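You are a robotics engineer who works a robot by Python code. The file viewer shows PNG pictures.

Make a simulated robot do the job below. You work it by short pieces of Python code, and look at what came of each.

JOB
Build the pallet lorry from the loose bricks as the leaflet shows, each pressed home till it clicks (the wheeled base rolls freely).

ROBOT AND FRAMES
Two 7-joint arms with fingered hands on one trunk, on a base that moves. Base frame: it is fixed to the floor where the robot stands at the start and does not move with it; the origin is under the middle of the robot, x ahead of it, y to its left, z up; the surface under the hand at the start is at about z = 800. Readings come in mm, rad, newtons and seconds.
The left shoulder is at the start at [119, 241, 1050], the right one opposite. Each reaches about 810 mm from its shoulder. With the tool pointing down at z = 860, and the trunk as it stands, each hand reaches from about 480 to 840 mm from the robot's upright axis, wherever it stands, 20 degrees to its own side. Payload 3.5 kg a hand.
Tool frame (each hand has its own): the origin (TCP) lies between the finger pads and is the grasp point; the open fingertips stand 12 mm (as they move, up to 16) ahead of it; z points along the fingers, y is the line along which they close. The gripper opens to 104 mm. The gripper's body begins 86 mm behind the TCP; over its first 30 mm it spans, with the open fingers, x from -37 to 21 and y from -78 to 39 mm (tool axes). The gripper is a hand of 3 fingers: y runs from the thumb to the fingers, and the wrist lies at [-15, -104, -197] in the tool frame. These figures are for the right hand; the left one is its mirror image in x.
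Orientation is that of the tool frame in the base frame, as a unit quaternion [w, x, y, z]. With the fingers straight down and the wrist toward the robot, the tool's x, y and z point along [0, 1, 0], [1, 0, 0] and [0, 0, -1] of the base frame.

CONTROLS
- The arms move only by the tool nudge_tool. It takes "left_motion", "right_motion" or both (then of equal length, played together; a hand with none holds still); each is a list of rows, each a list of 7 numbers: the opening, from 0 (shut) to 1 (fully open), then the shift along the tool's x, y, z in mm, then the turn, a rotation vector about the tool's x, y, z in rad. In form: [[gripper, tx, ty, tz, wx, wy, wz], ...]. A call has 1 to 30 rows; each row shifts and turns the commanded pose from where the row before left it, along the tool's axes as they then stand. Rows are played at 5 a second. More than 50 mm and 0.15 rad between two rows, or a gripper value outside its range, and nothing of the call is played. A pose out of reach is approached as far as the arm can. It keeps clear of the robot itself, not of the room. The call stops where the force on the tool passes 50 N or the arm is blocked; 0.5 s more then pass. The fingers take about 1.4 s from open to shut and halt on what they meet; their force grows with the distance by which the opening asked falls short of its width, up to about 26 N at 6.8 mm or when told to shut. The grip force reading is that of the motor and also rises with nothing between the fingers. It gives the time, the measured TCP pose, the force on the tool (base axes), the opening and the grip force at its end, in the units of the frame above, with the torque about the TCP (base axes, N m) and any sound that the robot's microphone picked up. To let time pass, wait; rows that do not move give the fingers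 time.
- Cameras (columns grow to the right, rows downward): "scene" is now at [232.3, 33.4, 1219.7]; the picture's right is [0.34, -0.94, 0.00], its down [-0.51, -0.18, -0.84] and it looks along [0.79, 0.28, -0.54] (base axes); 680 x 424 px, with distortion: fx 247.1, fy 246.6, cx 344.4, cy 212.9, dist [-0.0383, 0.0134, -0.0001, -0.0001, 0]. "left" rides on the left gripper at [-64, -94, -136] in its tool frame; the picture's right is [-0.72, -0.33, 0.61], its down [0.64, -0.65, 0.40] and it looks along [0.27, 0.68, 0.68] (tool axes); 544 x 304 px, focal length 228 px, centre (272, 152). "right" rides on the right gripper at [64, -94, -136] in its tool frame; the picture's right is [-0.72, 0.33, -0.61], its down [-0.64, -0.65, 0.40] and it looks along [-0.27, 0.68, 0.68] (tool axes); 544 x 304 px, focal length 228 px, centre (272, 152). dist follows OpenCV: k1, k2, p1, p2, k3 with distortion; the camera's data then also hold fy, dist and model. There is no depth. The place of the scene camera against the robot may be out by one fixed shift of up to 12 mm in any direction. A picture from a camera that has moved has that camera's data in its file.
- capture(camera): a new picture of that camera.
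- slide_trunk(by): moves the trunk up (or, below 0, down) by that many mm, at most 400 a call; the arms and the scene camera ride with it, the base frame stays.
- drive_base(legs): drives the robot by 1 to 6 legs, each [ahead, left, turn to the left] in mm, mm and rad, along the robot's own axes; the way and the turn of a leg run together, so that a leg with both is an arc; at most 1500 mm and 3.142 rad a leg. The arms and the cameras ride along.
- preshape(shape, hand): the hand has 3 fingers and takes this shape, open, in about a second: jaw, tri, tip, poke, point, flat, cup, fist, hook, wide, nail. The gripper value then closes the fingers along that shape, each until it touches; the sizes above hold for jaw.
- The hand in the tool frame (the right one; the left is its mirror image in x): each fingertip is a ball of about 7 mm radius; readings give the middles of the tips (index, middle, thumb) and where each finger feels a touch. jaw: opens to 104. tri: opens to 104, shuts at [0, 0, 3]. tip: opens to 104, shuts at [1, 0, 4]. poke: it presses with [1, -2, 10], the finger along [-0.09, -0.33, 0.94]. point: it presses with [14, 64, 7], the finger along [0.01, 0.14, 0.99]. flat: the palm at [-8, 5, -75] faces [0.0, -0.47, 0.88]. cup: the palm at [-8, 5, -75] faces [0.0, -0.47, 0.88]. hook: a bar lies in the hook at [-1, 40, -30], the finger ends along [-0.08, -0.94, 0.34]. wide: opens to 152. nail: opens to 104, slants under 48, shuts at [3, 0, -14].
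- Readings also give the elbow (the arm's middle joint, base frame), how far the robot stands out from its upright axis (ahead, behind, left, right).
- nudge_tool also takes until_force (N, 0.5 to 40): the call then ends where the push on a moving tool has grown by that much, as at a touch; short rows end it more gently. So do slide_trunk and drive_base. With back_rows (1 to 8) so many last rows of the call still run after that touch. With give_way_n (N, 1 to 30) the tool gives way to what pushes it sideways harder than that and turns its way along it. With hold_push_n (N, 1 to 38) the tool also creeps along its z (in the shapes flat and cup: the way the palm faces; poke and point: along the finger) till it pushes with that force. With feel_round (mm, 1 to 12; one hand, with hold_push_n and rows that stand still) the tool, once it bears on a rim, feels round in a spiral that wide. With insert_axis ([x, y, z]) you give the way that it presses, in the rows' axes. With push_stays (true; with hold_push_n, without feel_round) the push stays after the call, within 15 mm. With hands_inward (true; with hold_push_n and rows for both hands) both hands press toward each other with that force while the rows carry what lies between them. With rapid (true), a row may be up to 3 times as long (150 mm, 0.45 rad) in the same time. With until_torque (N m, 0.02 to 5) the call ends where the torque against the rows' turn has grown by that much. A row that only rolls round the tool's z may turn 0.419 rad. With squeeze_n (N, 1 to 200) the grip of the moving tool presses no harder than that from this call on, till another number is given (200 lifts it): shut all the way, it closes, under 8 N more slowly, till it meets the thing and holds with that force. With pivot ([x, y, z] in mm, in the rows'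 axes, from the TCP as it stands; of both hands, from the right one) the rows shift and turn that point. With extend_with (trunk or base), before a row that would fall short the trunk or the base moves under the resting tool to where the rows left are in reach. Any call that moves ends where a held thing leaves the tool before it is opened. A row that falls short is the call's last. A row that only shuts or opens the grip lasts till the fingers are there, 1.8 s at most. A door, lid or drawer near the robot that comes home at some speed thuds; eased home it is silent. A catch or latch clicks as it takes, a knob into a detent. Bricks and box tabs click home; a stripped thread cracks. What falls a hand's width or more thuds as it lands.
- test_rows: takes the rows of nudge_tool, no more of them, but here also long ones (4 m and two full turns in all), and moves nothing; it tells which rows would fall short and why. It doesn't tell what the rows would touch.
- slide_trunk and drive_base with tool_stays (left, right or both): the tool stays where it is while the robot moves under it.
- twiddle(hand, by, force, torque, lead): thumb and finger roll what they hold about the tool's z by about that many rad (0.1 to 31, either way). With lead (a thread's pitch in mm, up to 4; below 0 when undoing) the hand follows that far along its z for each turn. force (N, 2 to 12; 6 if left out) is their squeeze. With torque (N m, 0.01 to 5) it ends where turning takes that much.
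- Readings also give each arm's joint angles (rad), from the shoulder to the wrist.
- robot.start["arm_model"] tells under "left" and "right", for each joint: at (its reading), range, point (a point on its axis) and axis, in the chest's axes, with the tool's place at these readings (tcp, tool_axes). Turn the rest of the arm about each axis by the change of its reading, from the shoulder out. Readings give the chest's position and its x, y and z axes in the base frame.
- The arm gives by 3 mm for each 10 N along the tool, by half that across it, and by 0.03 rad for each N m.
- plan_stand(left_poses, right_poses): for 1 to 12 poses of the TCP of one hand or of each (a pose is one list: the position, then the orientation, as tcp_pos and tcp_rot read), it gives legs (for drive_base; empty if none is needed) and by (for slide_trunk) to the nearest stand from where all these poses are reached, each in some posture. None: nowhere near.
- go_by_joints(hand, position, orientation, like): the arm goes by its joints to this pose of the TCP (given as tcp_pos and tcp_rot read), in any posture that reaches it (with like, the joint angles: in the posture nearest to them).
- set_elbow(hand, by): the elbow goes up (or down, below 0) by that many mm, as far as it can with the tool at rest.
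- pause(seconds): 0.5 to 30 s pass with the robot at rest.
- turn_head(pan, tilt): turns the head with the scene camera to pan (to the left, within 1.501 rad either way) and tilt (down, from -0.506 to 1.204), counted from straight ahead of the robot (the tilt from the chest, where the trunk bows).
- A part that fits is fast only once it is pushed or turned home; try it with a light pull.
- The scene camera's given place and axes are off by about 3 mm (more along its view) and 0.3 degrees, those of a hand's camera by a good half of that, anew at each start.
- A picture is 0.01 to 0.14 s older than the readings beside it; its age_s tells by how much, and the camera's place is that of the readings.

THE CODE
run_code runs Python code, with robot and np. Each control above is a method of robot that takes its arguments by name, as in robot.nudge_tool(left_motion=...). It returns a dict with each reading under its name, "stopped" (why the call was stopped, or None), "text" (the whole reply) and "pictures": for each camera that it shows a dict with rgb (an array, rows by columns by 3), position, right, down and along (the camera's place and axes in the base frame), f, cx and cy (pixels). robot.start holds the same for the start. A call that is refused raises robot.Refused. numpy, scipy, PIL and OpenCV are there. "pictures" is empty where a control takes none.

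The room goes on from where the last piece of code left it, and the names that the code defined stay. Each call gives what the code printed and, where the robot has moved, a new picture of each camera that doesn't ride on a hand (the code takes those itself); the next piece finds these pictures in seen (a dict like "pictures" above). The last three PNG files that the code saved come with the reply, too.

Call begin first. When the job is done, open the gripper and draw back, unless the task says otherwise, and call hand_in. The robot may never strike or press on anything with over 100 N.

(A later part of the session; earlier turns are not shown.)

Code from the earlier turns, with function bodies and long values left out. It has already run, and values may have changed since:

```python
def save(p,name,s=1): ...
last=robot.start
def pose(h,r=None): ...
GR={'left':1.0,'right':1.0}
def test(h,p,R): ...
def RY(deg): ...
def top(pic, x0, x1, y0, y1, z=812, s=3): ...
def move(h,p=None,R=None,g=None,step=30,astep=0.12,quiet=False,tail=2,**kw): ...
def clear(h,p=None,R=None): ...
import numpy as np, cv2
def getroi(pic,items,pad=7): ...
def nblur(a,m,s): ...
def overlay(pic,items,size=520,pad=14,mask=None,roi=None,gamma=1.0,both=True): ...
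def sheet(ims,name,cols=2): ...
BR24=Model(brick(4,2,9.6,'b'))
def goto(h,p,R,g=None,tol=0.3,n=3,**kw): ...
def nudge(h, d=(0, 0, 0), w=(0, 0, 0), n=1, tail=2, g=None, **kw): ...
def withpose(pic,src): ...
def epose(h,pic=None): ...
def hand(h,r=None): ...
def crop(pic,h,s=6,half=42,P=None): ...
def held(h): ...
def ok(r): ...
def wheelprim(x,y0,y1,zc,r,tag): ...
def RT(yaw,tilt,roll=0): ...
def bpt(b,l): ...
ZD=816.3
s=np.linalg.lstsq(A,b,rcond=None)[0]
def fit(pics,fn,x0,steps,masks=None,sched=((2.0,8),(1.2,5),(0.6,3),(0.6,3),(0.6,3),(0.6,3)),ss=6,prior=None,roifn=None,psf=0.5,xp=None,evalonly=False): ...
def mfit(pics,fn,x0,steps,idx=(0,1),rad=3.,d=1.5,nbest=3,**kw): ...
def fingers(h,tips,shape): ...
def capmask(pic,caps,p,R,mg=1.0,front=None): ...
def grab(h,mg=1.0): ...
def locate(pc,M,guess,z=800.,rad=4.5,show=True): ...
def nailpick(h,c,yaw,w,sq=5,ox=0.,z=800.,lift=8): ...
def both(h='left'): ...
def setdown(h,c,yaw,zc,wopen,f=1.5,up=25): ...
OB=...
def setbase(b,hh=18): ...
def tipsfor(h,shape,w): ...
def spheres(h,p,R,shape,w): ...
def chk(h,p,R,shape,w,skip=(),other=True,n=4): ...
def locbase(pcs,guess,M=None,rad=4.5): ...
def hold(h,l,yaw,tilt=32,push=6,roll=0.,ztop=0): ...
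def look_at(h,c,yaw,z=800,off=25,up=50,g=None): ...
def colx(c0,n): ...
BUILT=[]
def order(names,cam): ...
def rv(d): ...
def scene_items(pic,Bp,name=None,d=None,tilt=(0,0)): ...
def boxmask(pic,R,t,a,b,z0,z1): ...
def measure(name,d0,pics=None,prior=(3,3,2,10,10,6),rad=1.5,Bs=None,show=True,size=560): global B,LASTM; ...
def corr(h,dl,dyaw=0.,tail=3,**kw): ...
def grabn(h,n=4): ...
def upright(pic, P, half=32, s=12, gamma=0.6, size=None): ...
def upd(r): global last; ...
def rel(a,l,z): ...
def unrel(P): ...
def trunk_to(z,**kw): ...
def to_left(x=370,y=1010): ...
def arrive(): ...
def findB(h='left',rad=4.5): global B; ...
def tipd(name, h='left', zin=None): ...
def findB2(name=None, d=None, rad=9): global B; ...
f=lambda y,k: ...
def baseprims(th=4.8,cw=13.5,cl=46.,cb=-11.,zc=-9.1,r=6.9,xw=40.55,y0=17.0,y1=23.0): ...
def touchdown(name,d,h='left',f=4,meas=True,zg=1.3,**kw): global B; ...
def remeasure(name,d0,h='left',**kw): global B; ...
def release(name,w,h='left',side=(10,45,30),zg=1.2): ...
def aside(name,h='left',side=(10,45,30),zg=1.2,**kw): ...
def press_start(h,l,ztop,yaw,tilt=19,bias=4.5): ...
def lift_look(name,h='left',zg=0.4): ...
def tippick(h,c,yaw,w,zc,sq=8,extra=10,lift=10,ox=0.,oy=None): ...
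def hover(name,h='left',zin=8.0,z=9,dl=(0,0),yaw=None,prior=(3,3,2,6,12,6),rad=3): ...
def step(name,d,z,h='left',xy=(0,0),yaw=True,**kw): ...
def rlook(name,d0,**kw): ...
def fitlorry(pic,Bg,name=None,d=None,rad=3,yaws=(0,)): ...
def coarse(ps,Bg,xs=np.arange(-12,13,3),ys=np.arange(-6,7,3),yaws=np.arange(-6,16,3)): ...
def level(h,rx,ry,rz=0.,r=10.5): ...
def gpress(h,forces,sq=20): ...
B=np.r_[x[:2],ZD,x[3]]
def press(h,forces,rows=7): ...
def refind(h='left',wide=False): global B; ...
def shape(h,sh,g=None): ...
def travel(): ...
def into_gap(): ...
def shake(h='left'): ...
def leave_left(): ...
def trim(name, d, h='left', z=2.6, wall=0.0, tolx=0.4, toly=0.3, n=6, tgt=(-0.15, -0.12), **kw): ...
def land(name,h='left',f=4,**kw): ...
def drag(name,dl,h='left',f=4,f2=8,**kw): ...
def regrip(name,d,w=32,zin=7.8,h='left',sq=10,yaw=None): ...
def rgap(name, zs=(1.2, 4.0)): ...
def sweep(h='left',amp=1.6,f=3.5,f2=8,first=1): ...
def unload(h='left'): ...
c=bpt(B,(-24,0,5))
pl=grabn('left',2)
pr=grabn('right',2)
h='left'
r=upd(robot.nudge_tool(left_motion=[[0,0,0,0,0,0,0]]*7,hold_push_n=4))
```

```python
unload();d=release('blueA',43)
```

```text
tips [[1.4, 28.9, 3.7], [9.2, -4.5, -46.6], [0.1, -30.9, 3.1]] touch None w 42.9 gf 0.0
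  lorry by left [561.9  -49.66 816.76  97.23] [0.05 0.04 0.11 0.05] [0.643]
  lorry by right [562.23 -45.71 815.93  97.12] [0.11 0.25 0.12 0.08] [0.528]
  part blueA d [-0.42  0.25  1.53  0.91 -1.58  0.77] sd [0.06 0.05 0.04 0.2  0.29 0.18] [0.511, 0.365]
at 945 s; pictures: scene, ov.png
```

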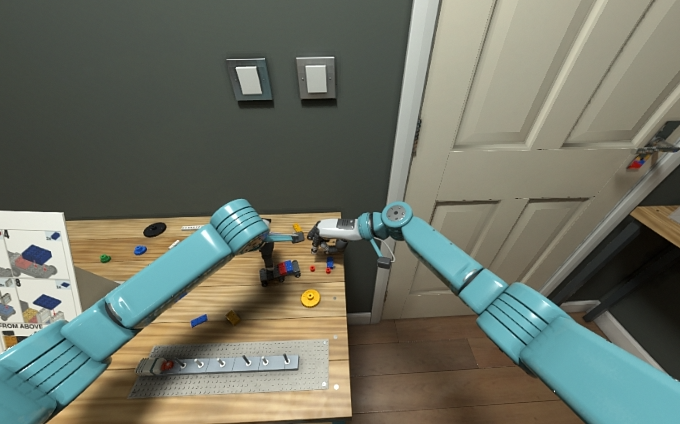

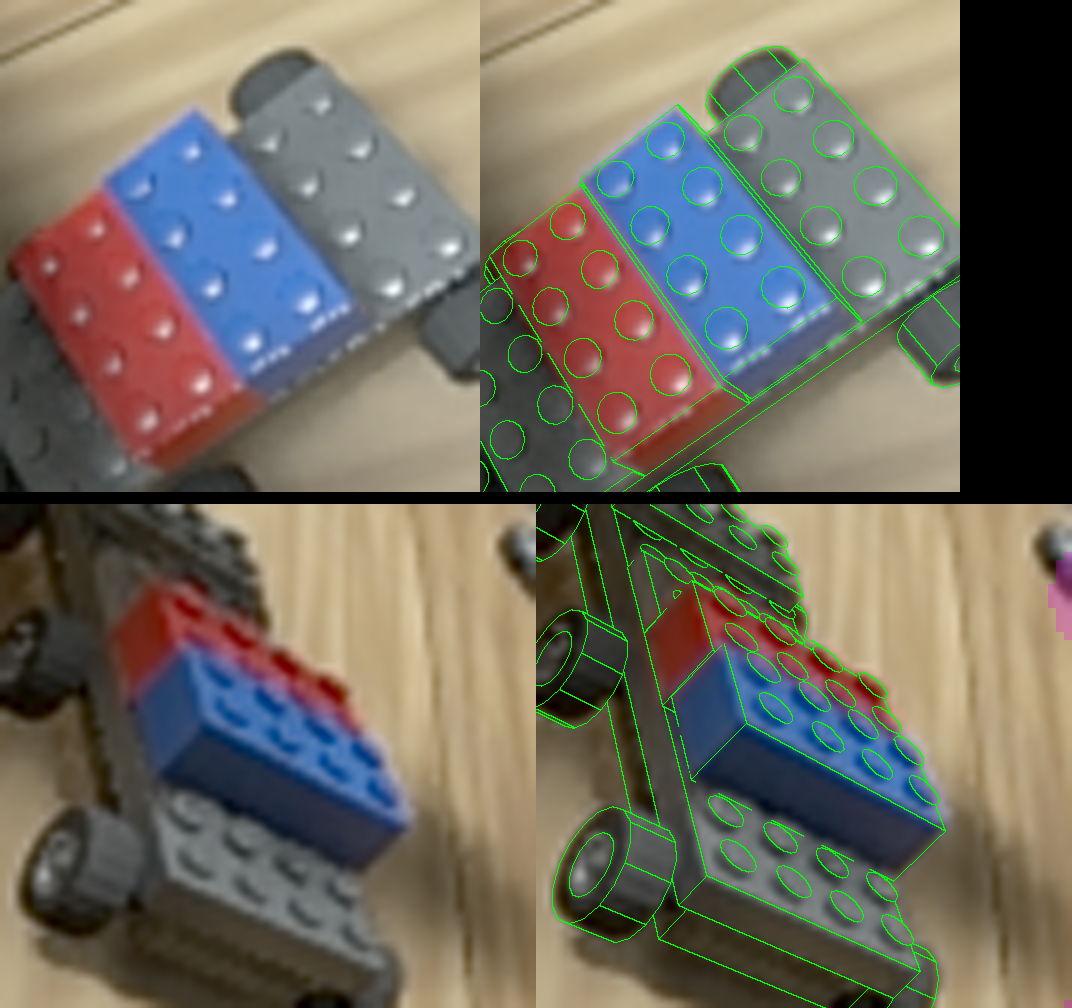

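```python
shape('left','poke');GR['left']=0.
ok(nudge('left',(0,0,0),g=0.,tail=3));hand('left')
press_start('left',(-24,0),9.6+1.5+1.7,B[3]-90)
c=bpt(B,(-24,0,10));sheet([upright(grabn('left',1),c,half=40,s=8),upright(grabn('right',1),c,half=40,s=8)],'ov.png',1)
```

```text
tips [[-3.9, 0.1, 3.3], [8.6, -4.5, -47.2], [-6.8, -2.6, -41.4]] touch None w 0.0 gf 0.0
chk left [(44.8, 'ygear'), (48.2, 'bush1'), (54.1, 'otherhand'), (79.3, 'bush2')]
touch [562.6, -70.8, 837.5] True
  tips [[-0.9, 1.1, 2.4], [8.6, -4.5, -47.2], [-6.8, -2.6, -41.4]] touch [[-2.7, 3.3, 11.3], None, None] w 0.0 gf 0.0
at 952 s; pictures: scene, ov.png
```

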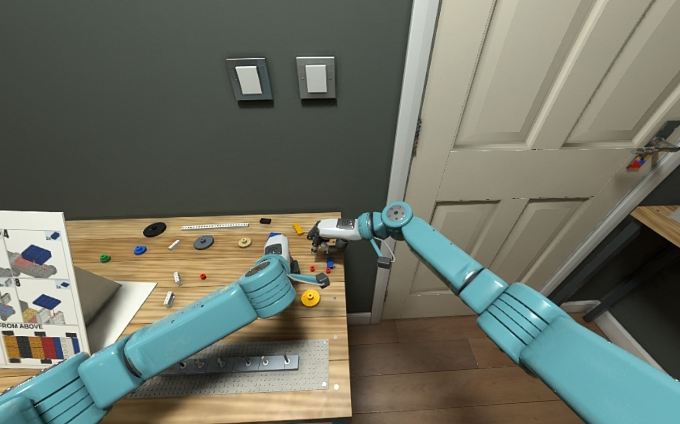

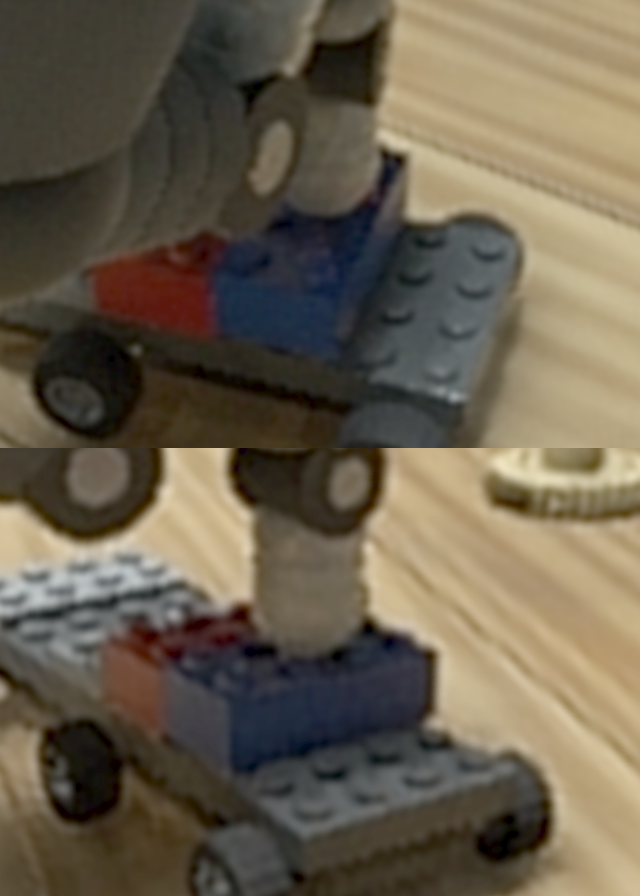

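```python
ck=press('left',[8,15,22,26]);print(ck)
c=bpt(B,(-24,0,10));sheet([upright(grabn('left',1),c,half=40,s=8),upright(grabn('right',1),c,half=40,s=8)],'ov.png',1)
```

```text
8 [563.0, -71.3, 837.2] [-0.4, -0.1, 7.9] [-0.9, 1.1, 2.4] None
15 [562.7, -71.2, 837.2] [-1.7, 0.1, 15.4] [-0.9, 1.1, 2.4] None
22 [564.1, -72.0, 835.0] [-0.3, 0.1, 21.6] [-0.9, 1.1, 2.4] None
26 [564.6, -72.4, 834.9] [-0.9, -1.4, 26.1] [-0.9, 1.1, 2.4] None
False
at 959 s; pictures: scene, ov.png
```

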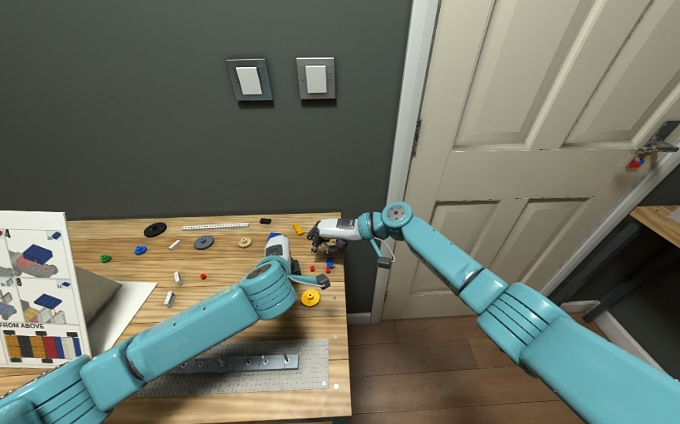

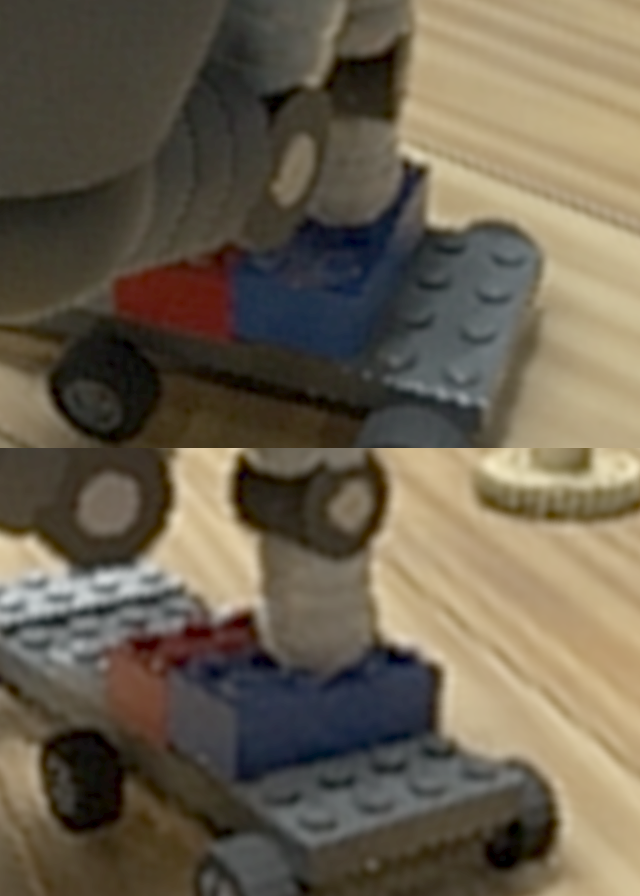

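```python
d=lift_look('blueA')
```

```text
lorry by left [561.82 -49.38 815.69  97.29] [0.04 0.03 0.09 0.04] [0.567]
  lorry by right [562.1  -46.08 815.02  97.05] [0.11 0.24 0.12 0.09] [0.539]
  part blueA d [-0.15  0.21  0.82  2.85 -0.89  0.44] sd [0.05 0.05 0.04 0.2  0.32 0.16] [0.504, 0.363]
at 963 s; pictures: scene, ov.png
```

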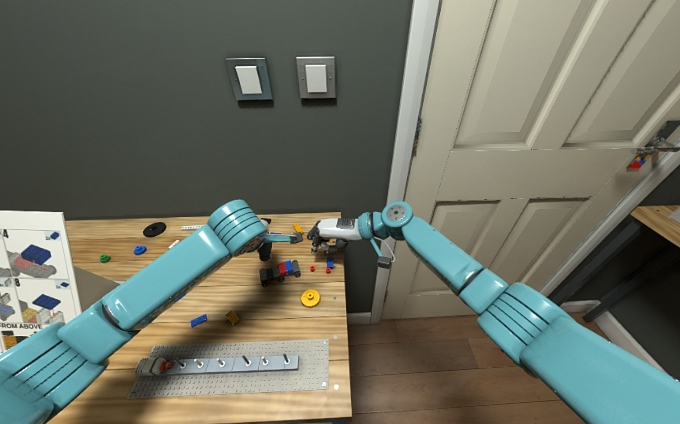

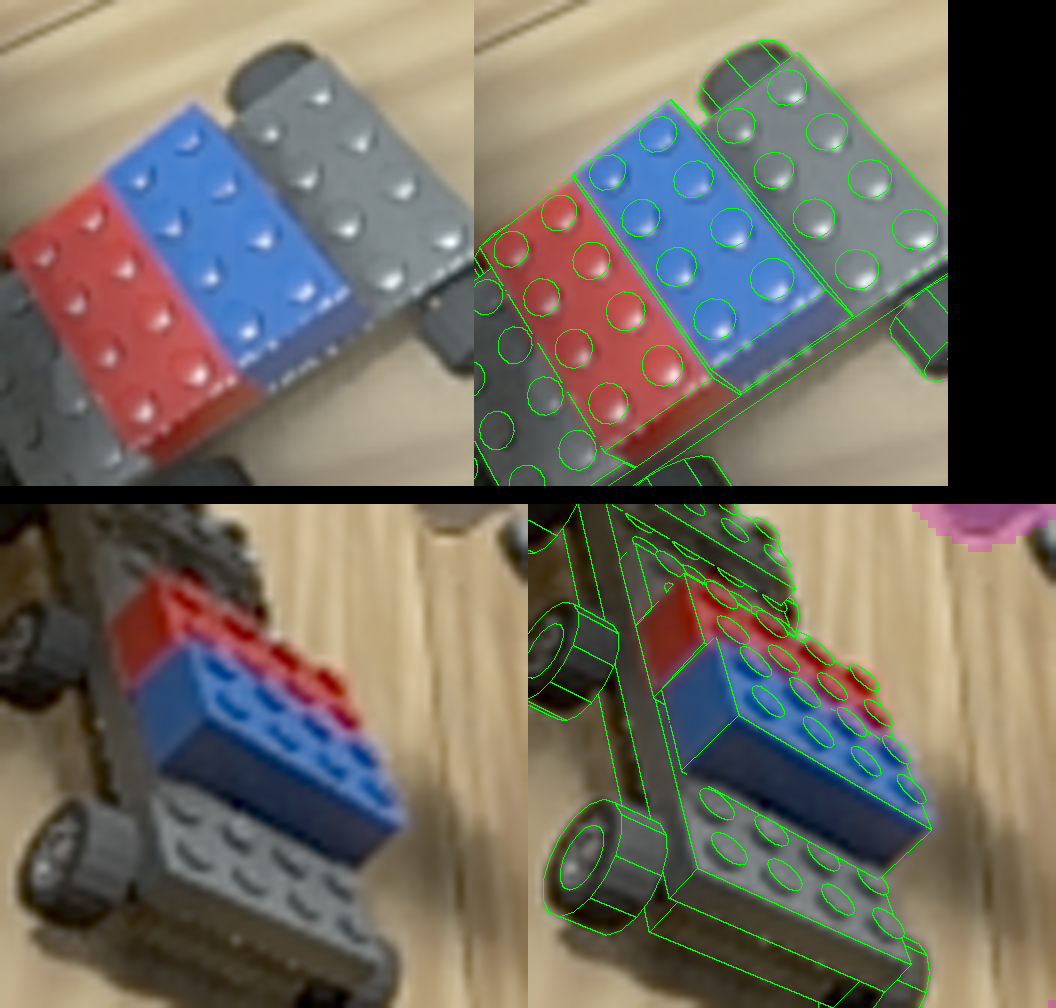

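```python
press_start('left',(-24,8),9.6+1.2+1.7,B[3]-90)
ck=press('left',[8,15,22,26]);print(ck)
c=bpt(B,(-24,0,10));a=[upright(grabn('left',1),c,half=40,s=8),upright(grabn('right',1),c,half=40,s=8)]
sheet(a,'p.png',1)
d=lift_look('blueA')
```

```text
chk left [(39.8, 'ygear'), (47.5, 'bush1'), (56.7, 'otherhand'), (79.4, 'bush2')]
touch [551.9, -72.5, 838.1] True
  tips [[-1.5, -0.6, 3.2], [8.6, -4.5, -47.2], [-6.8, -2.6, -41.4]] touch [[-3.0, -2.0, 8.1], None, None] w 0.0 gf 0.1
8 [551.4, -72.5, 836.6] [-1.8, -0.4, 7.2] [-1.6, -0.1, 2.9] None
15 [553.1, -73.1, 834.9] [-0.9, 0.0, 14.8] [-1.6, -0.1, 2.9] None
   !!! 972.9 heard: click
22 [552.4, -74.8, 834.8] [-5.3, -0.9, 21.7] [-1.3, 1.2, 3.4] None
True
  lorry by left [563.84 -49.16 815.13  99.81] [0.04 0.03 0.1  0.04] [0.559]
  lorry by right [563.97 -45.78 815.58  99.88] [0.11 0.25 0.12 0.08] [0.546]
  part blueA d [-0.49  0.07  0.19  0.48 -0.8   0.65] sd [0.06 0.05 0.05 0.2  0.24 0.17] [0.487, 0.397]
at 977 s; pictures: scene, p.png, ov.png
```

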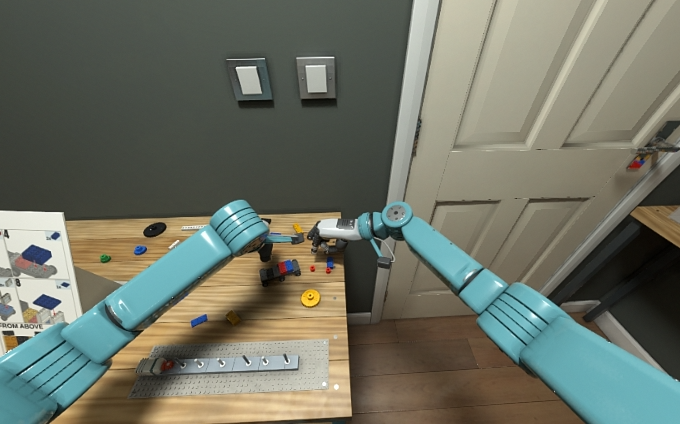

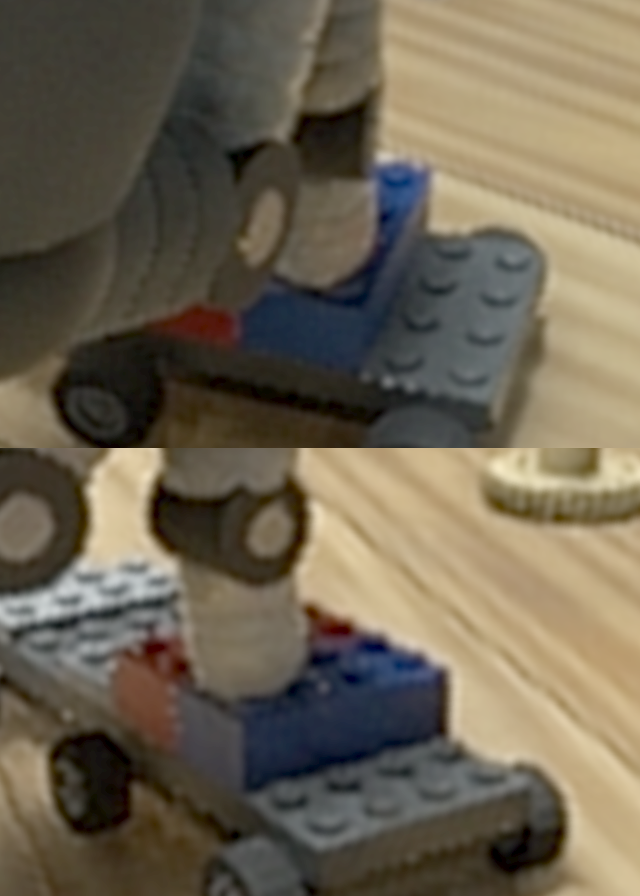

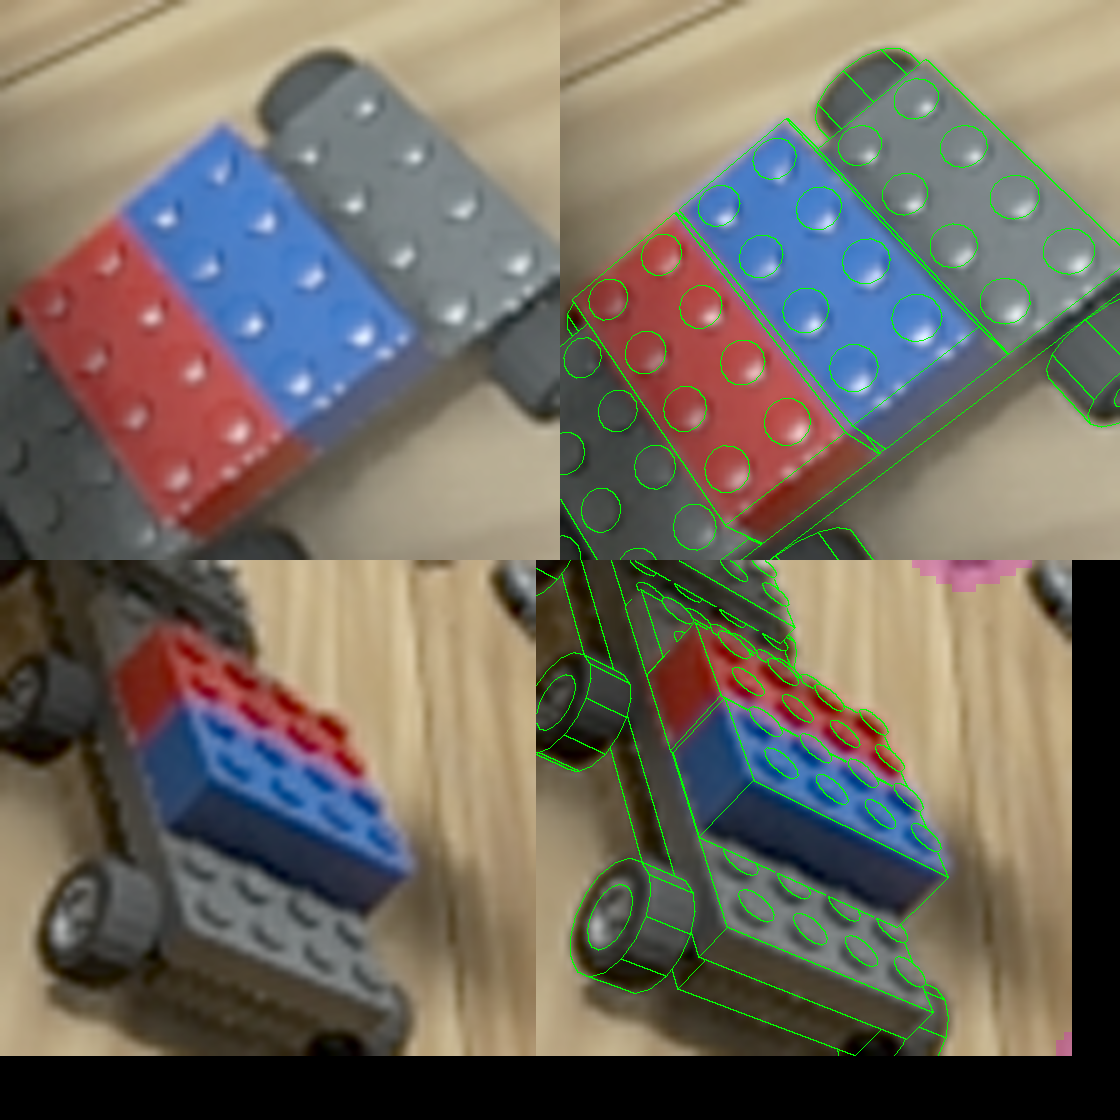

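```python
BUILT.append('blueA');B[2]=ZD
def tst(h,p,R):
    r=test(h,p,R);print(h,np.round(p),r['text'][:260].replace('\n',' | '))
tst('right',(570,-177,812),RY(82))
tst('right',(570,-177,850),RY(82))
tst('left',(570,-177,812),RY(-98))
for c in [(635,-120),(630,-60),(630,20),(640,80)]:
    tst('right',(*c,812),RY(82));tst('left',(*c,812),RY(-8))
    chk('left',(*c,812),RY(-8),'tip',42,other=False)
print(last['left_elbow'],last['right_elbow'])
s=seen['scene'];save(top(s,440,840,-230,300,z=805,s=2),'ov.png')
```

```text
right [ 570 -177  812] every row is in reach | right fingertips at the last pose, as now bent (base frame): [[567.0, -176.0, 809.0], [577.0, -183.0, 859.0], [562.0, -179.0, 853.0]]
right [ 570 -177  850] every row is in reach | right fingertips at the last pose, as now bent (base frame): [[567.0, -176.0, 847.0], [577.0, -183.0, 897.0], [562.0, -180.0, 891.0]]
left [ 570 -177  812] every row is in reach | left fingertips at the last pose, as now bent (base frame): [[568.0, -178.0, 810.0], [580.0, -175.0, 860.0], [565.0, -174.0, 854.0]]
right [ 635 -120  812] right hand would fall short: row 2, 3, 4 (row 2: the arm is stretched; short by 3.0 mm and 0.017 rad; the last pose is in reach with the trunk moved by -250.0 mm; with extend_with the robot looks for a place from which the rows are in reach) | right fingertips a
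left [ 635 -120  812] every row is in reach | left fingertips at the last pose, as now bent (base frame): [[635.0, -123.0, 810.0], [633.0, -111.0, 860.0], [632.0, -126.0, 854.0]]
chk left [(15.2, 'base'), (15.6, 'wheels'), (20.4, 'yel'), (27.1, 'bush1')]
right [630 -60 812] right hand would fall short: row 2, 3, 4 (row 2: the arm is stretched; short by 5.0 mm and 0.017 rad; the last pose is in reach with the trunk moved by -150.0 mm; with extend_with the robot looks for a place from which the rows are in reach) | right fingertips a
left [630 -60 812] every row is in reach | left fingertips at the last pose, as now bent (base frame): [[630.0, -63.0, 810.0], [628.0, -51.0, 860.0], [627.0, -66.0, 854.0]]
chk left [(0.8, 'wheels'), (4.4, 'base'), (22.8, 'p44'), (38.5, 'yel')]
right [630  20 812] right hand would fall short: row 2, 3, 4 (row 2: the arm is stretched; short by 16.0 mm and 0.052 rad; the last pose is in reach with the trunk moved by -250.0 mm; with extend_with the robot looks for a place from which the rows are in reach) | right fingertips 
left [630  20 812] every row is in reach | left fingertips at the last pose, as now bent (base frame): [[630.0, 17.0, 810.0], [628.0, 29.0, 860.0], [627.0, 14.0, 854.0]]
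chk left [(9.6, 'beige'), (20.3, 'wheels'), (23.5, 'base'), (32.6, 'p44')]
right [640  80 812] right hand would fall short: row 2, 3, 4, 5 (row 2: the arm is stretched; short by 12.0 mm and 0.035 rad; no clear posture reaches the last pose from here; it does with the base 0.0 mm ahead and 200.0 to the left and the trunk moved by -150.0; with extend_with
left [640  80 812] every row is in reach | left fingertips at the last pose, as now bent (base frame): [[640.0, 77.0, 810.0], [638.0, 89.0, 860.0], [637.0, 74.0, 854.0]]
chk left [(1.0, 'beige'), (44.6, 'bush3'), (51.1, 'ggear'), (78.2, 'wheels')]
[328.9, 204.3, 981.0] [259.6, -403.4, 982.1]
Traceback (most recent call last):
  File "code115", line 11, in <module>
    s=seen['scene'];save(top(s,440,840,-230,300,z=805,s=2),'ov.png')
                    ~~~~^^^^^^^^^^^^^^^^^^^^^^^^^^^^^^^^^^^^^^^^^^^^
  File "code1", line 6, in save
    im=Image.fromarray(p['rgb'].astype(np.uint8))
                       ~^^^^^^^
IndexError: only integers, slices (`:`), ellipsis (`...`), numpy.newaxis (`None`) and integer or boolean arrays are valid indices
at 977 s; pictures: scene
```

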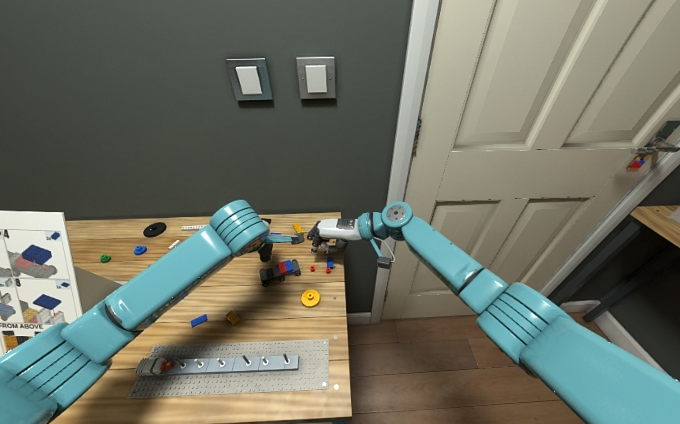

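```python
OBS=(pose('right')[0].copy(),pose('right')[1].copy())
ok(nudge('right',(-40,-130,70),n=5));print(last['right_tcp_pos']);clear('right')
ok(nudge('left',(0,0,25),n=2,tail=0))
shape('left','tip',g=30/104)
ok(move('left',(560,-110,885),RY(-60),quiet=True));print(last['left_elbow'])
pc=look_at('left',(570,-177),-98,up=52)
x,ov=locate(pc,BR24,[570,-177,-8]);sheet([ov],'ov.png',1);print(last['left_elbow'],last['left_tcp_pos'])
```

```text
[539.9, -269.7, 914.2]
right (wall,leaflet) {'tcp': (237, 549), 'wrist': (258, 721), 'cam': (328, 668), 'fore': (345, 753), 'elbow': (518, 835)}
[353.5, 205.6, 1022.4]
left (wall,leaflet) {'tcp': (197, 484), 'wrist': (185, 351), 'cam': (264, 350), 'fore': (273, 300), 'elbow': (449, 273)}
loc [ 566.13 -176.81   -9.28] [0.05 0.04 0.22] [0.509]
[377.7, 48.5, 1082.3] [594.2, -183.6, 853.1]
at 987 s; pictures: scene, ov.png
```

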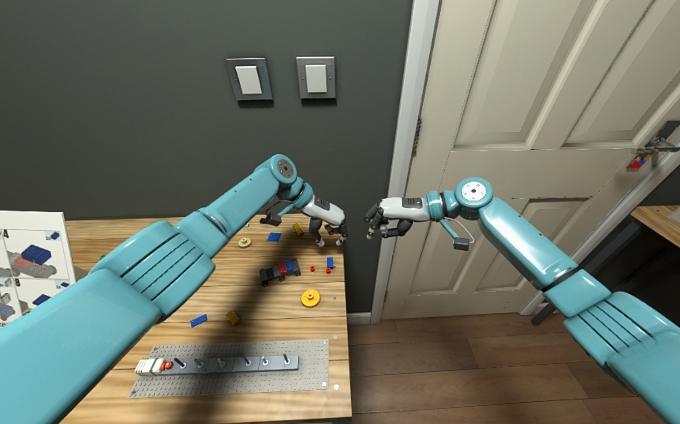

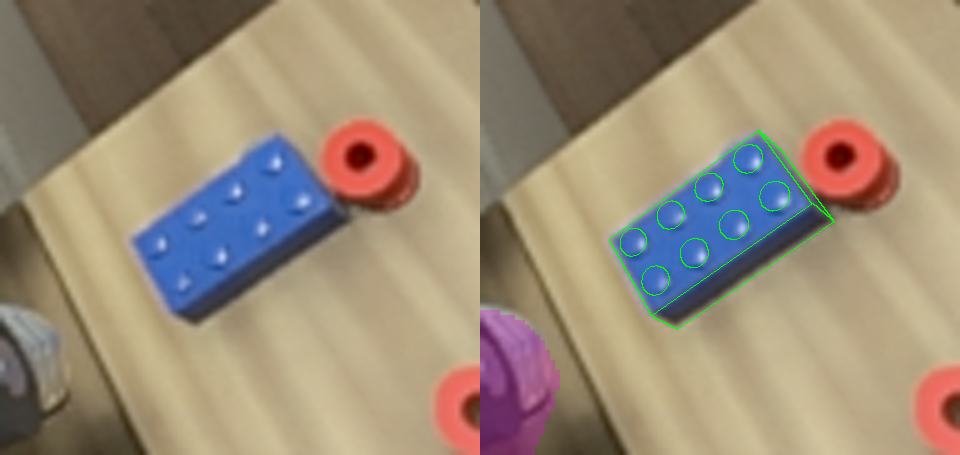

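```python
bl=x.copy();th=bl[2]-90
cc=bl[:2]+2*np.array([np.cos(np.radians(bl[2])),np.sin(np.radians(bl[2]))])
m=chk('left',(*cc,811.7),RY(th),'tip',26,skip=('blue2',))
assert m>2
tippick('left',cc,th,16,808.0,sq=10,lift=12)
sheet([crop(grab('left'),'left')],'ov.png',1)
```

```text
chk left [(10.1, 'bush1'), (12.6, 'bush2'), (39.9, 'base'), (41.0, 'wheels')]
touched [568.6, -177.3, 811.4]
  tips [[-0.4, 20.2, 3.9], [8.6, -4.5, -47.2], [0.5, -21.9, 3.9]] touch [[-3.0, 21.5, 12.6], None, None] w 23.7 gf 0.0
at [568.8, -177.1, 811.9] want [ 568.28 -176.05  811.4 ]
shut [568.6, -177.2, 811.8] [-0.2, -1.4, -0.3] None
  tips [[-0.8, 11.9, 4.6], [9.3, -3.6, -54.0], [-0.1, -13.2, 3.9]] touch [[0.5, 8.0, 3.7], None, [-0.1, -9.3, 2.7]] w 11.3 gf 10.5
lift [569.2, -177.5, 824.3] None
  tips [[-0.8, 11.9, 4.6], [8.5, -1.8, -59.0], [-0.1, -13.2, 3.9]] touch [[-1.5, 7.3, 3.8], None, [0.3, -8.9, 2.7]] w 11.3 gf 9.9
at 996 s; pictures: scene, ov.png
```

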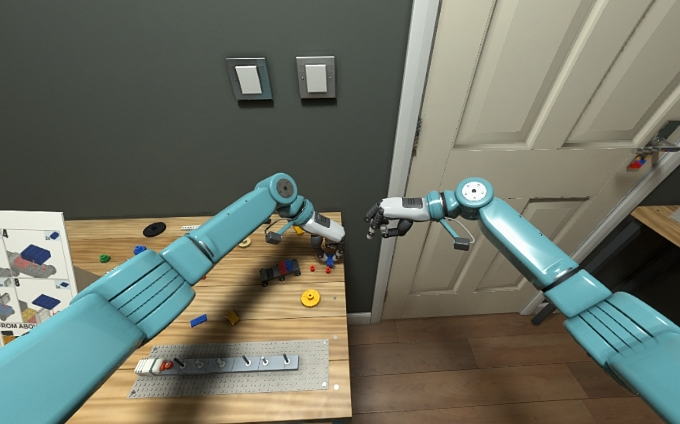

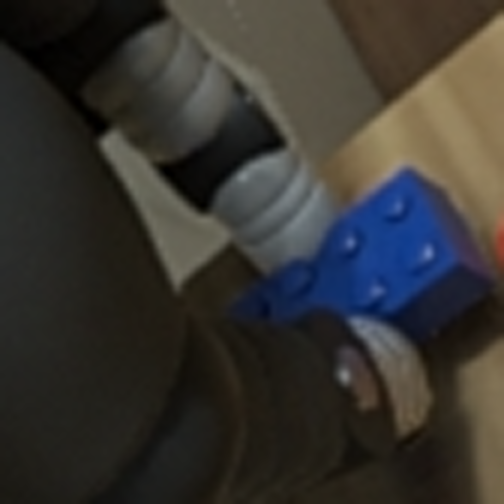

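```python
tst('left',(632,-128,812),RY(-90));chk('left',(632,-128,812),RY(-90),'tip',30,skip=('blue2',))
ok(nudge('left',(0,0,14),n=2,tail=0))
ok(move('left',(632,-128,838),RY(-90),step=15,quiet=True))
setdown('left',(632,-128),-90,811.8,28,up=35)
del OB['blue2']
pc=look_at('left',(630,-128),-10,up=52,g=42/104)
x,ov=locate(pc,BR24,[630,-128,0]);sheet([ov],'ov.png',1);print(last['left_elbow'],last['left_tcp_pos'])
```

```text
left [ 632 -128  812] left hand would fall short: row 2 (row 2: the arm is stretched; short by 18.0 mm and 0.035 rad; the last pose is in reach with the trunk moved by -100.0 mm; with extend_with the robot looks for a place from which the rows are in reach) | left fingertips at the l
chk left [(29.8, 'wheels'), (35.8, 'base'), (52.8, 'yel'), (61.4, 'bush1')]
down [626.4, -128.5, 820.0] False
  tips [[0.2, 21.0, 3.5], [8.6, -3.6, -48.1], [0.4, -22.3, 3.3]] touch None w 27.1 gf 0.0
left (wall,leaflet) {'tcp': (171, 420), 'wrist': (276, 335), 'cam': (266, 421), 'fore': (342, 268), 'elbow': (473, 185)}
loc [ 623.81 -127.44   -0.69] [0.05 0.03 0.19] [0.398]
[372.0, 157.7, 1031.1] [633.7, -104.3, 852.7]
at 1008 s; pictures: scene, ov.png
```

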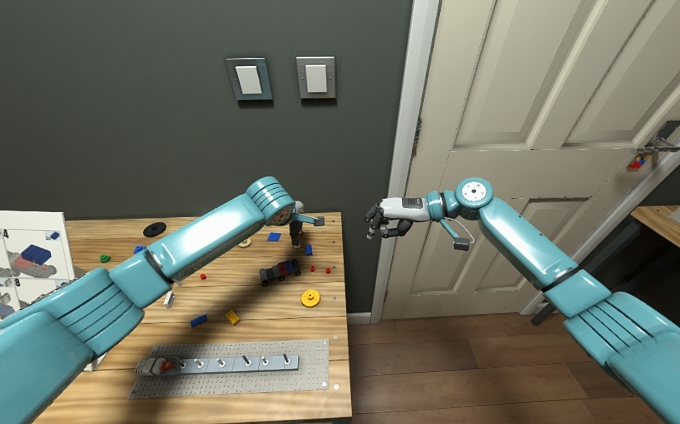

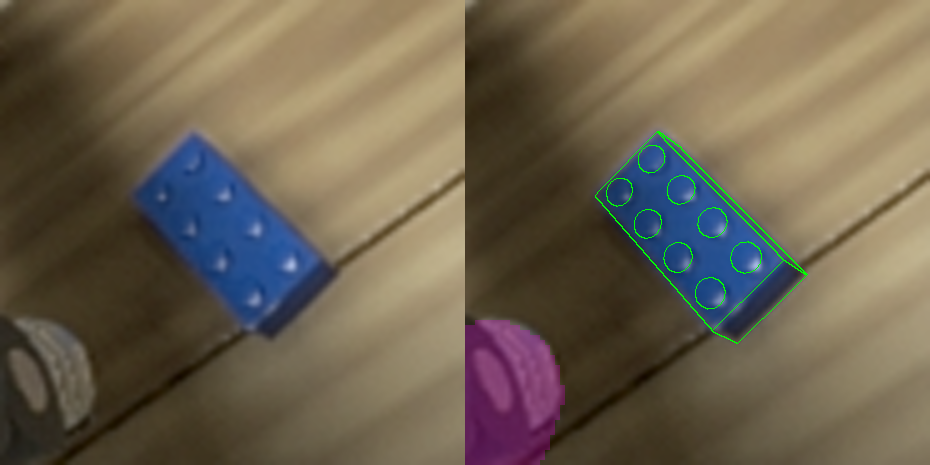

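```python
def setdown(h,c,yaw,zc,wopen,f=1.5,up=25):
    R=RY(yaw);ok(move(h,(c[0],c[1],zc+6),R,step=15,astep=0.1,quiet=True))
    r=nudge(h,(0,0,-12),n=12,tail=0,until_force=f);print('down',r[h+'_tcp_pos'],r['stopped'] is not None)
    if r[h+'_tcp_pos'][2]>zc+2.5: raise Exception('not down')
    r=nudge(h,(0,0,0),g=wopen/104,tail=2);hand(h)
    r=nudge(h,(0,0,up),n=3);return r
bl=x.copy()
m=chk('left',(*bl[:2],811.7),RY(bl[2]),'tip',42);assert m>2
tippick('left',bl[:2],bl[2],32,808.4,sq=10,lift=12,ox=-0.7)
ok(nudge('left',(0,0,20),n=2))
sheet([crop(grab('left'),'left')],'ov.png',1)
# observer
Ro=RT(70,32);po=OBS[0]+np.array([6,-14,0])
ok(move('left',(590,-75,848),RY(B[3]-90),step=15,quiet=True))
chk('right',po,Ro,'poke',0)
```

```text
chk left [(16.1, 'bush1'), (24.1, 'base'), (25.0, 'wheels'), (30.8, 'yel')]
at [622.4, -124.9, 812.7] want [ 622.72 -126.73  811.8 ]
shut [622.5, -124.6, 812.8] [0.1, -0.1, 0.8] None
  tips [[-0.1, 18.8, 4.3], [9.0, -4.2, -52.8], [-0.4, -21.9, 2.8]] touch [[0.3, 14.4, 4.3], None, [0.2, -16.6, 3.1]] w 28.0 gf 9.5
lift [622.1, -127.7, 823.3] None
  tips [[-0.1, 18.8, 4.3], [8.8, -3.0, -58.5], [-0.4, -21.9, 2.8]] touch [[0.1, 14.6, 3.7], None, [0.3, -17.2, 3.7]] w 27.4 gf 10.5
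chk right [(35.0, 'bush1'), (39.1, 'bush2'), (47.8, 'otherhand'), (57.1, 'base')]
at 1017 s; pictures: scene, ov.png
```

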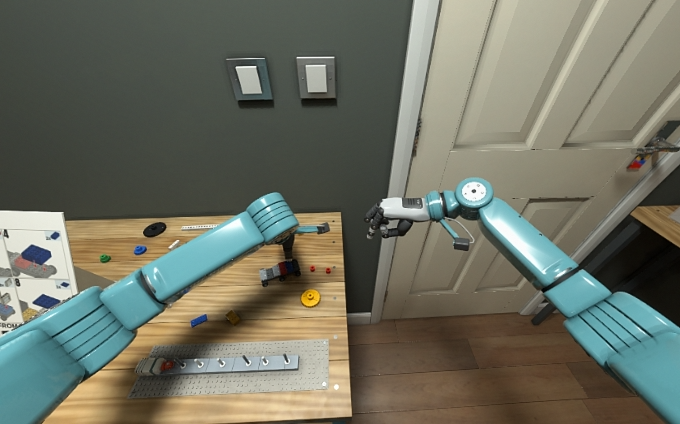

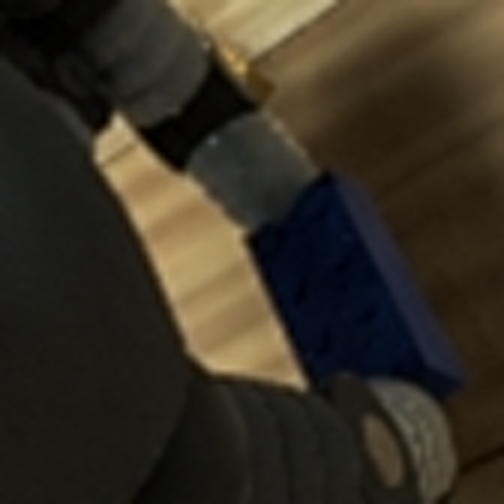

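```python
ok(move('right',po+[-10,-25,15],Ro,quiet=True));ok(move('right',po,Ro,quiet=True,step=12))
d=hover('blueB',zin=8.5,z=7,dl=(-4,0))
```

```text
chk left [(29.0, 'bush1'), (42.3, 'ygear'), (47.3, 'otherhand'), (63.2, 'bush2')]
  tips [[-0.2, 19.8, 4.1], [9.3, -2.0, -58.5], [2.0, -22.1, 1.5]] touch [[0.8, 14.7, 3.4], None, [0.6, -16.2, 3.8]] w 27.8 gf 10.6
  lorry by left [563.33 -50.44 816.94  99.56] [0.1  0.21 0.22 0.08] [0.642]
  lorry by right [563.5  -46.68 815.6   99.87] [0.11 0.28 0.13 0.1 ] [0.503]
  part blueB d [-3.55  0.57  6.05 -1.49  0.76 -2.18] sd [0.1  0.19 0.12 0.61 0.58 0.4 ] [0.7, 0.427]
at 1022 s; pictures: scene, ov.png
```

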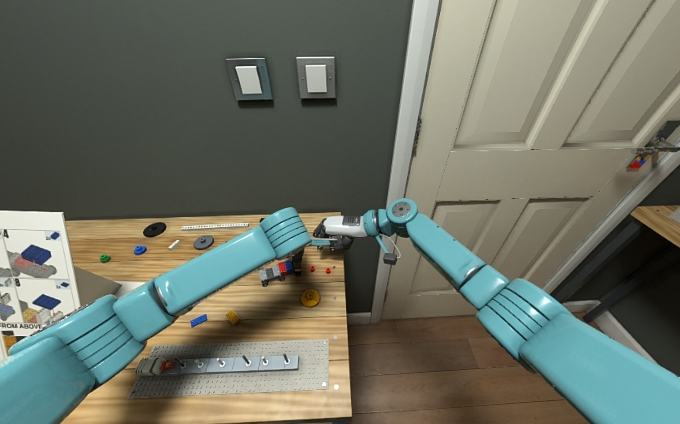

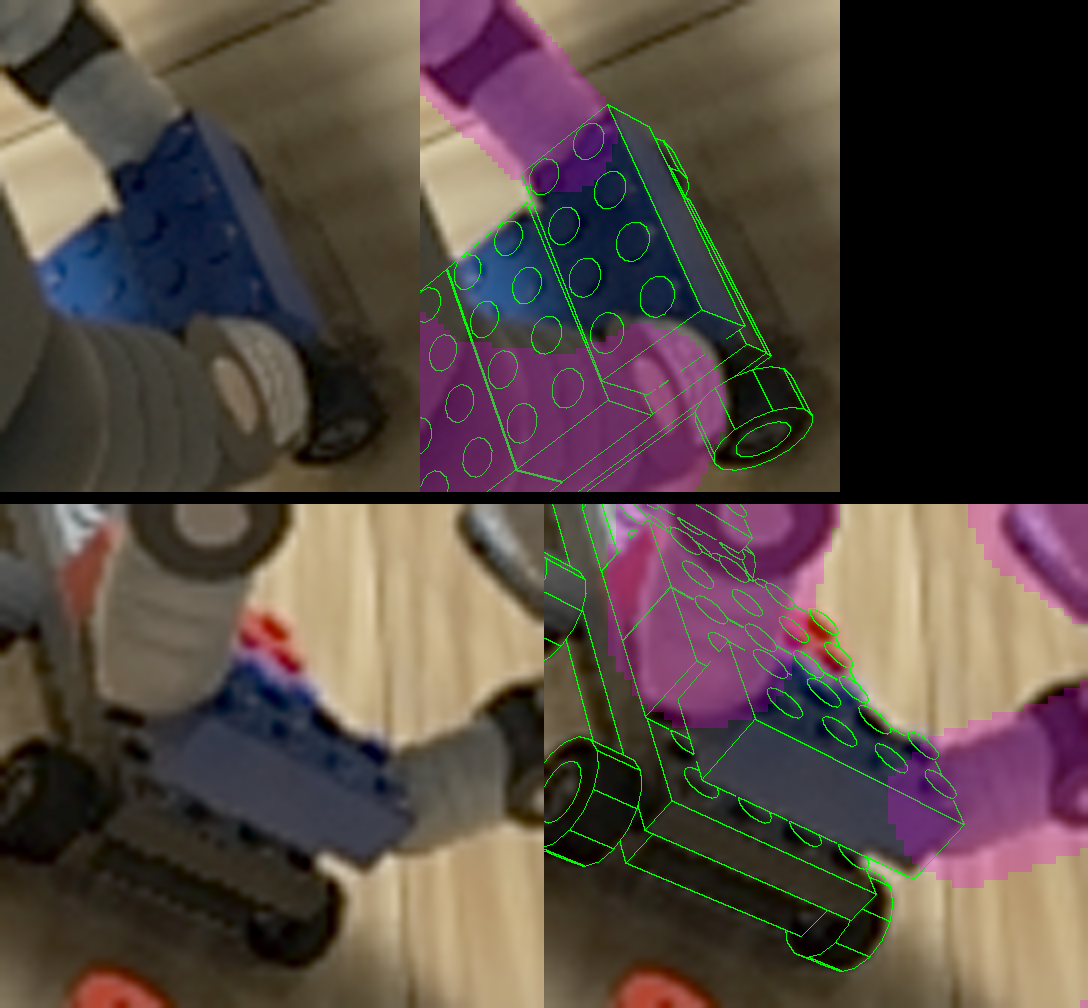

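```python
d=step('blueB',d,3.2,xy=(-1.5,0))
d=trim('blueB',d,z=2.8,wall=0.6,n=4,tgt=(-0.25,0.0))
```

```text
[568.3, -89.2, 830.8] [-1.4, 0.2, 0.5] None
  tips [[-0.2, 19.8, 4.1], [9.3, -2.0, -58.5], [0.7, -22.1, 1.6]] touch [[0.5, 15.9, 4.4], None, [1.3, -15.9, 2.4]] w 27.8 gf 9.8
  lorry by left [562.84 -49.67 816.14  99.52] [0.11 0.24 0.25 0.09] [0.667]
  lorry by right [563.48 -46.82 815.71  99.88] [0.12 0.3  0.13 0.11] [0.531]
  part blueB d [-0.94 -0.47  2.69  0.16 -2.06  0.45] sd [0.11 0.19 0.15 0.65 0.67 0.33] [0.65, 0.468]
  lorry by left [564.07 -49.85 815.78  99.43] [0.1  0.18 0.21 0.08] [0.657]
  lorry by right [563.48 -46.34 815.5   99.9 ] [0.12 0.32 0.15 0.1 ] [0.524]
  part blueB d [ 2.98 -2.02  2.02  0.8  -5.73 -2.49] sd [0.15 0.24 0.15 0.64 0.93 0.4 ] [0.591, 0.44]
  lorry by left [563.52 -49.41 816.18  99.71] [0.09 0.18 0.2  0.08] [0.67]
  lorry by right [563.6  -46.52 815.58  99.93] [0.12 0.33 0.15 0.1 ] [0.527]
  part blueB d [ 0.19 -1.68  3.02 -2.62 -4.36 -1.57] sd [0.14 0.26 0.16 0.76 0.96 0.42] [0.619, 0.466]
  lorry by left [563.09 -50.02 815.25  99.57] [0.11 0.19 0.25 0.11] [0.682]
  lorry by right [563.66 -46.21 815.44  99.95] [0.12 0.32 0.14 0.11] [0.535]
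  part blueB d [ 1.37 -0.89  2.16 -3.03 -2.82  0.04] sd [0.15 0.25 0.18 0.72 1.   0.52] [0.614, 0.422]
  lorry by left [563.73 -51.49 816.05  99.57] [0.14 0.22 0.3  0.14] [0.707]
  lorry by right [563.61 -46.37 815.5   99.93] [0.12 0.33 0.14 0.11] [0.53]
  part blueB d [ 1.48 -1.36  2.4  -2.07 -2.72  0.36] sd [0.15 0.24 0.16 0.7  0.98 0.53] [0.616, 0.417]
at 1029 s; pictures: scene, ov.png
```

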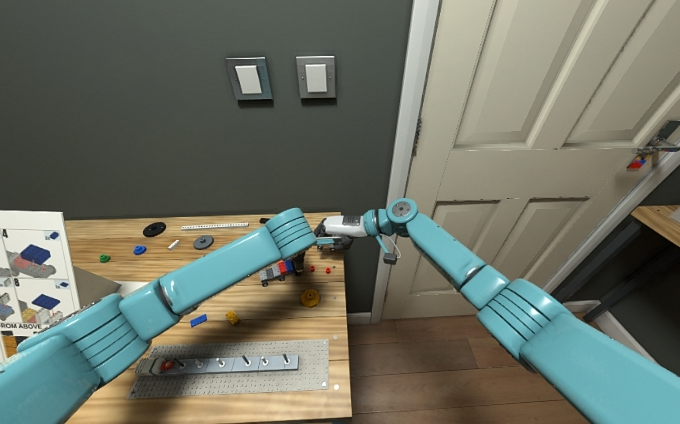

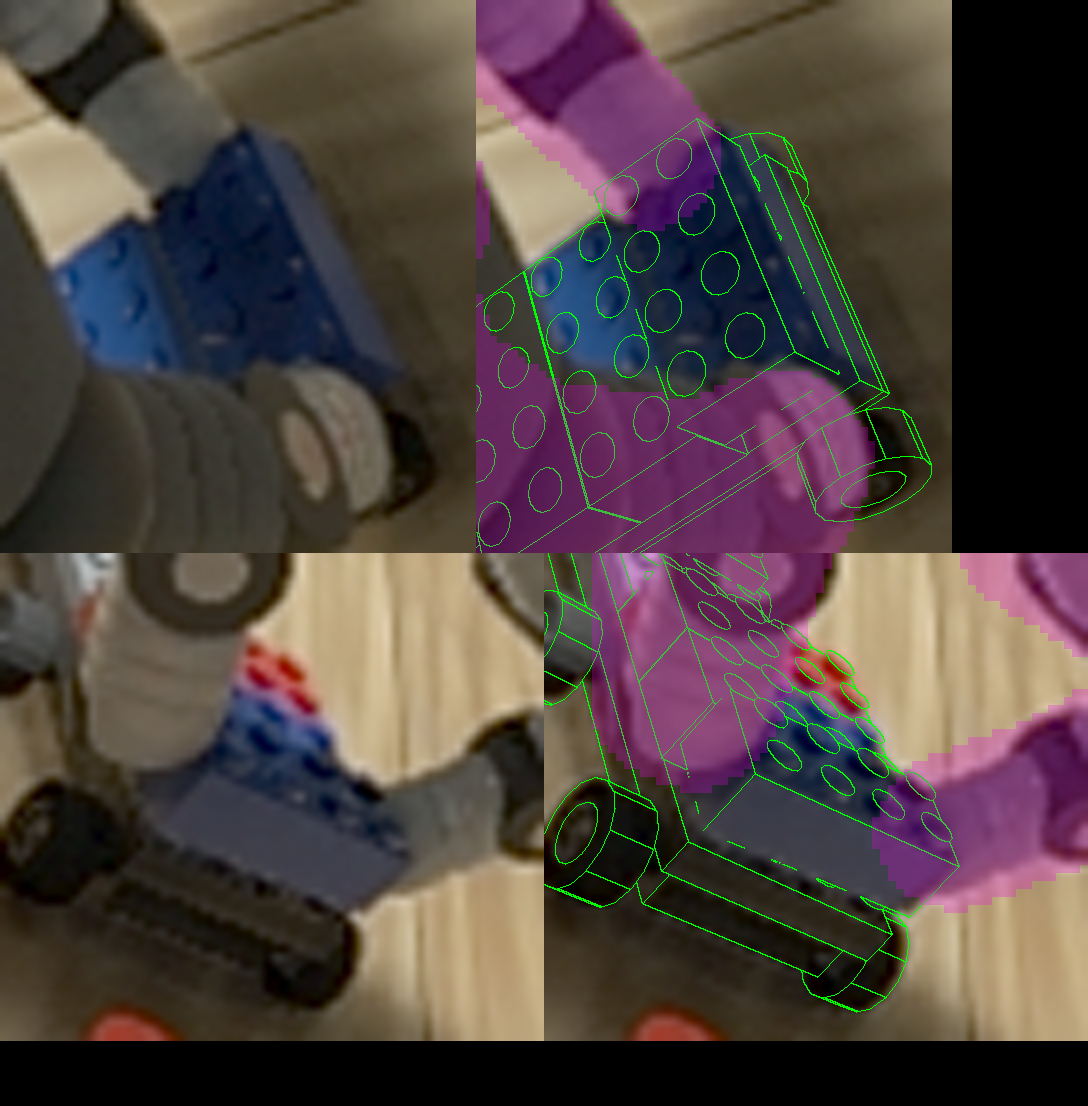

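```python
pics=[grabn('left',4),grabn('right',4)]
B[:]=[563.5,-49.7,ZD,99.7]
for x0 in(-4.5,-3,-1.5):
    d,Bs=measure('blueB',[x0,0.5,3,0,0,0],pics=pics,prior=(3,3,1.5,3,4,3),rad=1.5)
```

```text
lorry by left [563.56 -50.88 816.32  99.42] [0.13 0.22 0.25 0.13] [0.675]
  lorry by right [563.5  -46.81 815.72  99.94] [0.11 0.3  0.14 0.11] [0.507]
  part blueB d [-3.77  3.33  4.75  0.08 -2.95  3.27] sd [0.15 0.18 0.15 0.68 0.8  0.37] [0.624, 0.444]
  lorry by left [563.52 -50.89 816.4   99.37] [0.13 0.2  0.24 0.12] [0.68]
  lorry by right [563.48 -46.78 815.71  99.93] [0.11 0.32 0.14 0.11] [0.518]
  part blueB d [-3.87  3.34  4.68  0.01 -2.47  3.44] sd [0.14 0.19 0.13 0.71 0.72 0.38] [0.625, 0.442]
  lorry by left [563.58 -51.23 816.33  99.44] [0.14 0.2  0.29 0.14] [0.709]
  lorry by right [563.56 -46.55 815.58  99.95] [0.13 0.34 0.15 0.1 ] [0.522]
  part blueB d [ 0.83 -0.24  2.99  0.77 -2.23  1.61] sd [0.16 0.23 0.15 0.64 0.93 0.49] [0.631, 0.413]
at 1029 s; pictures: ov.png
```

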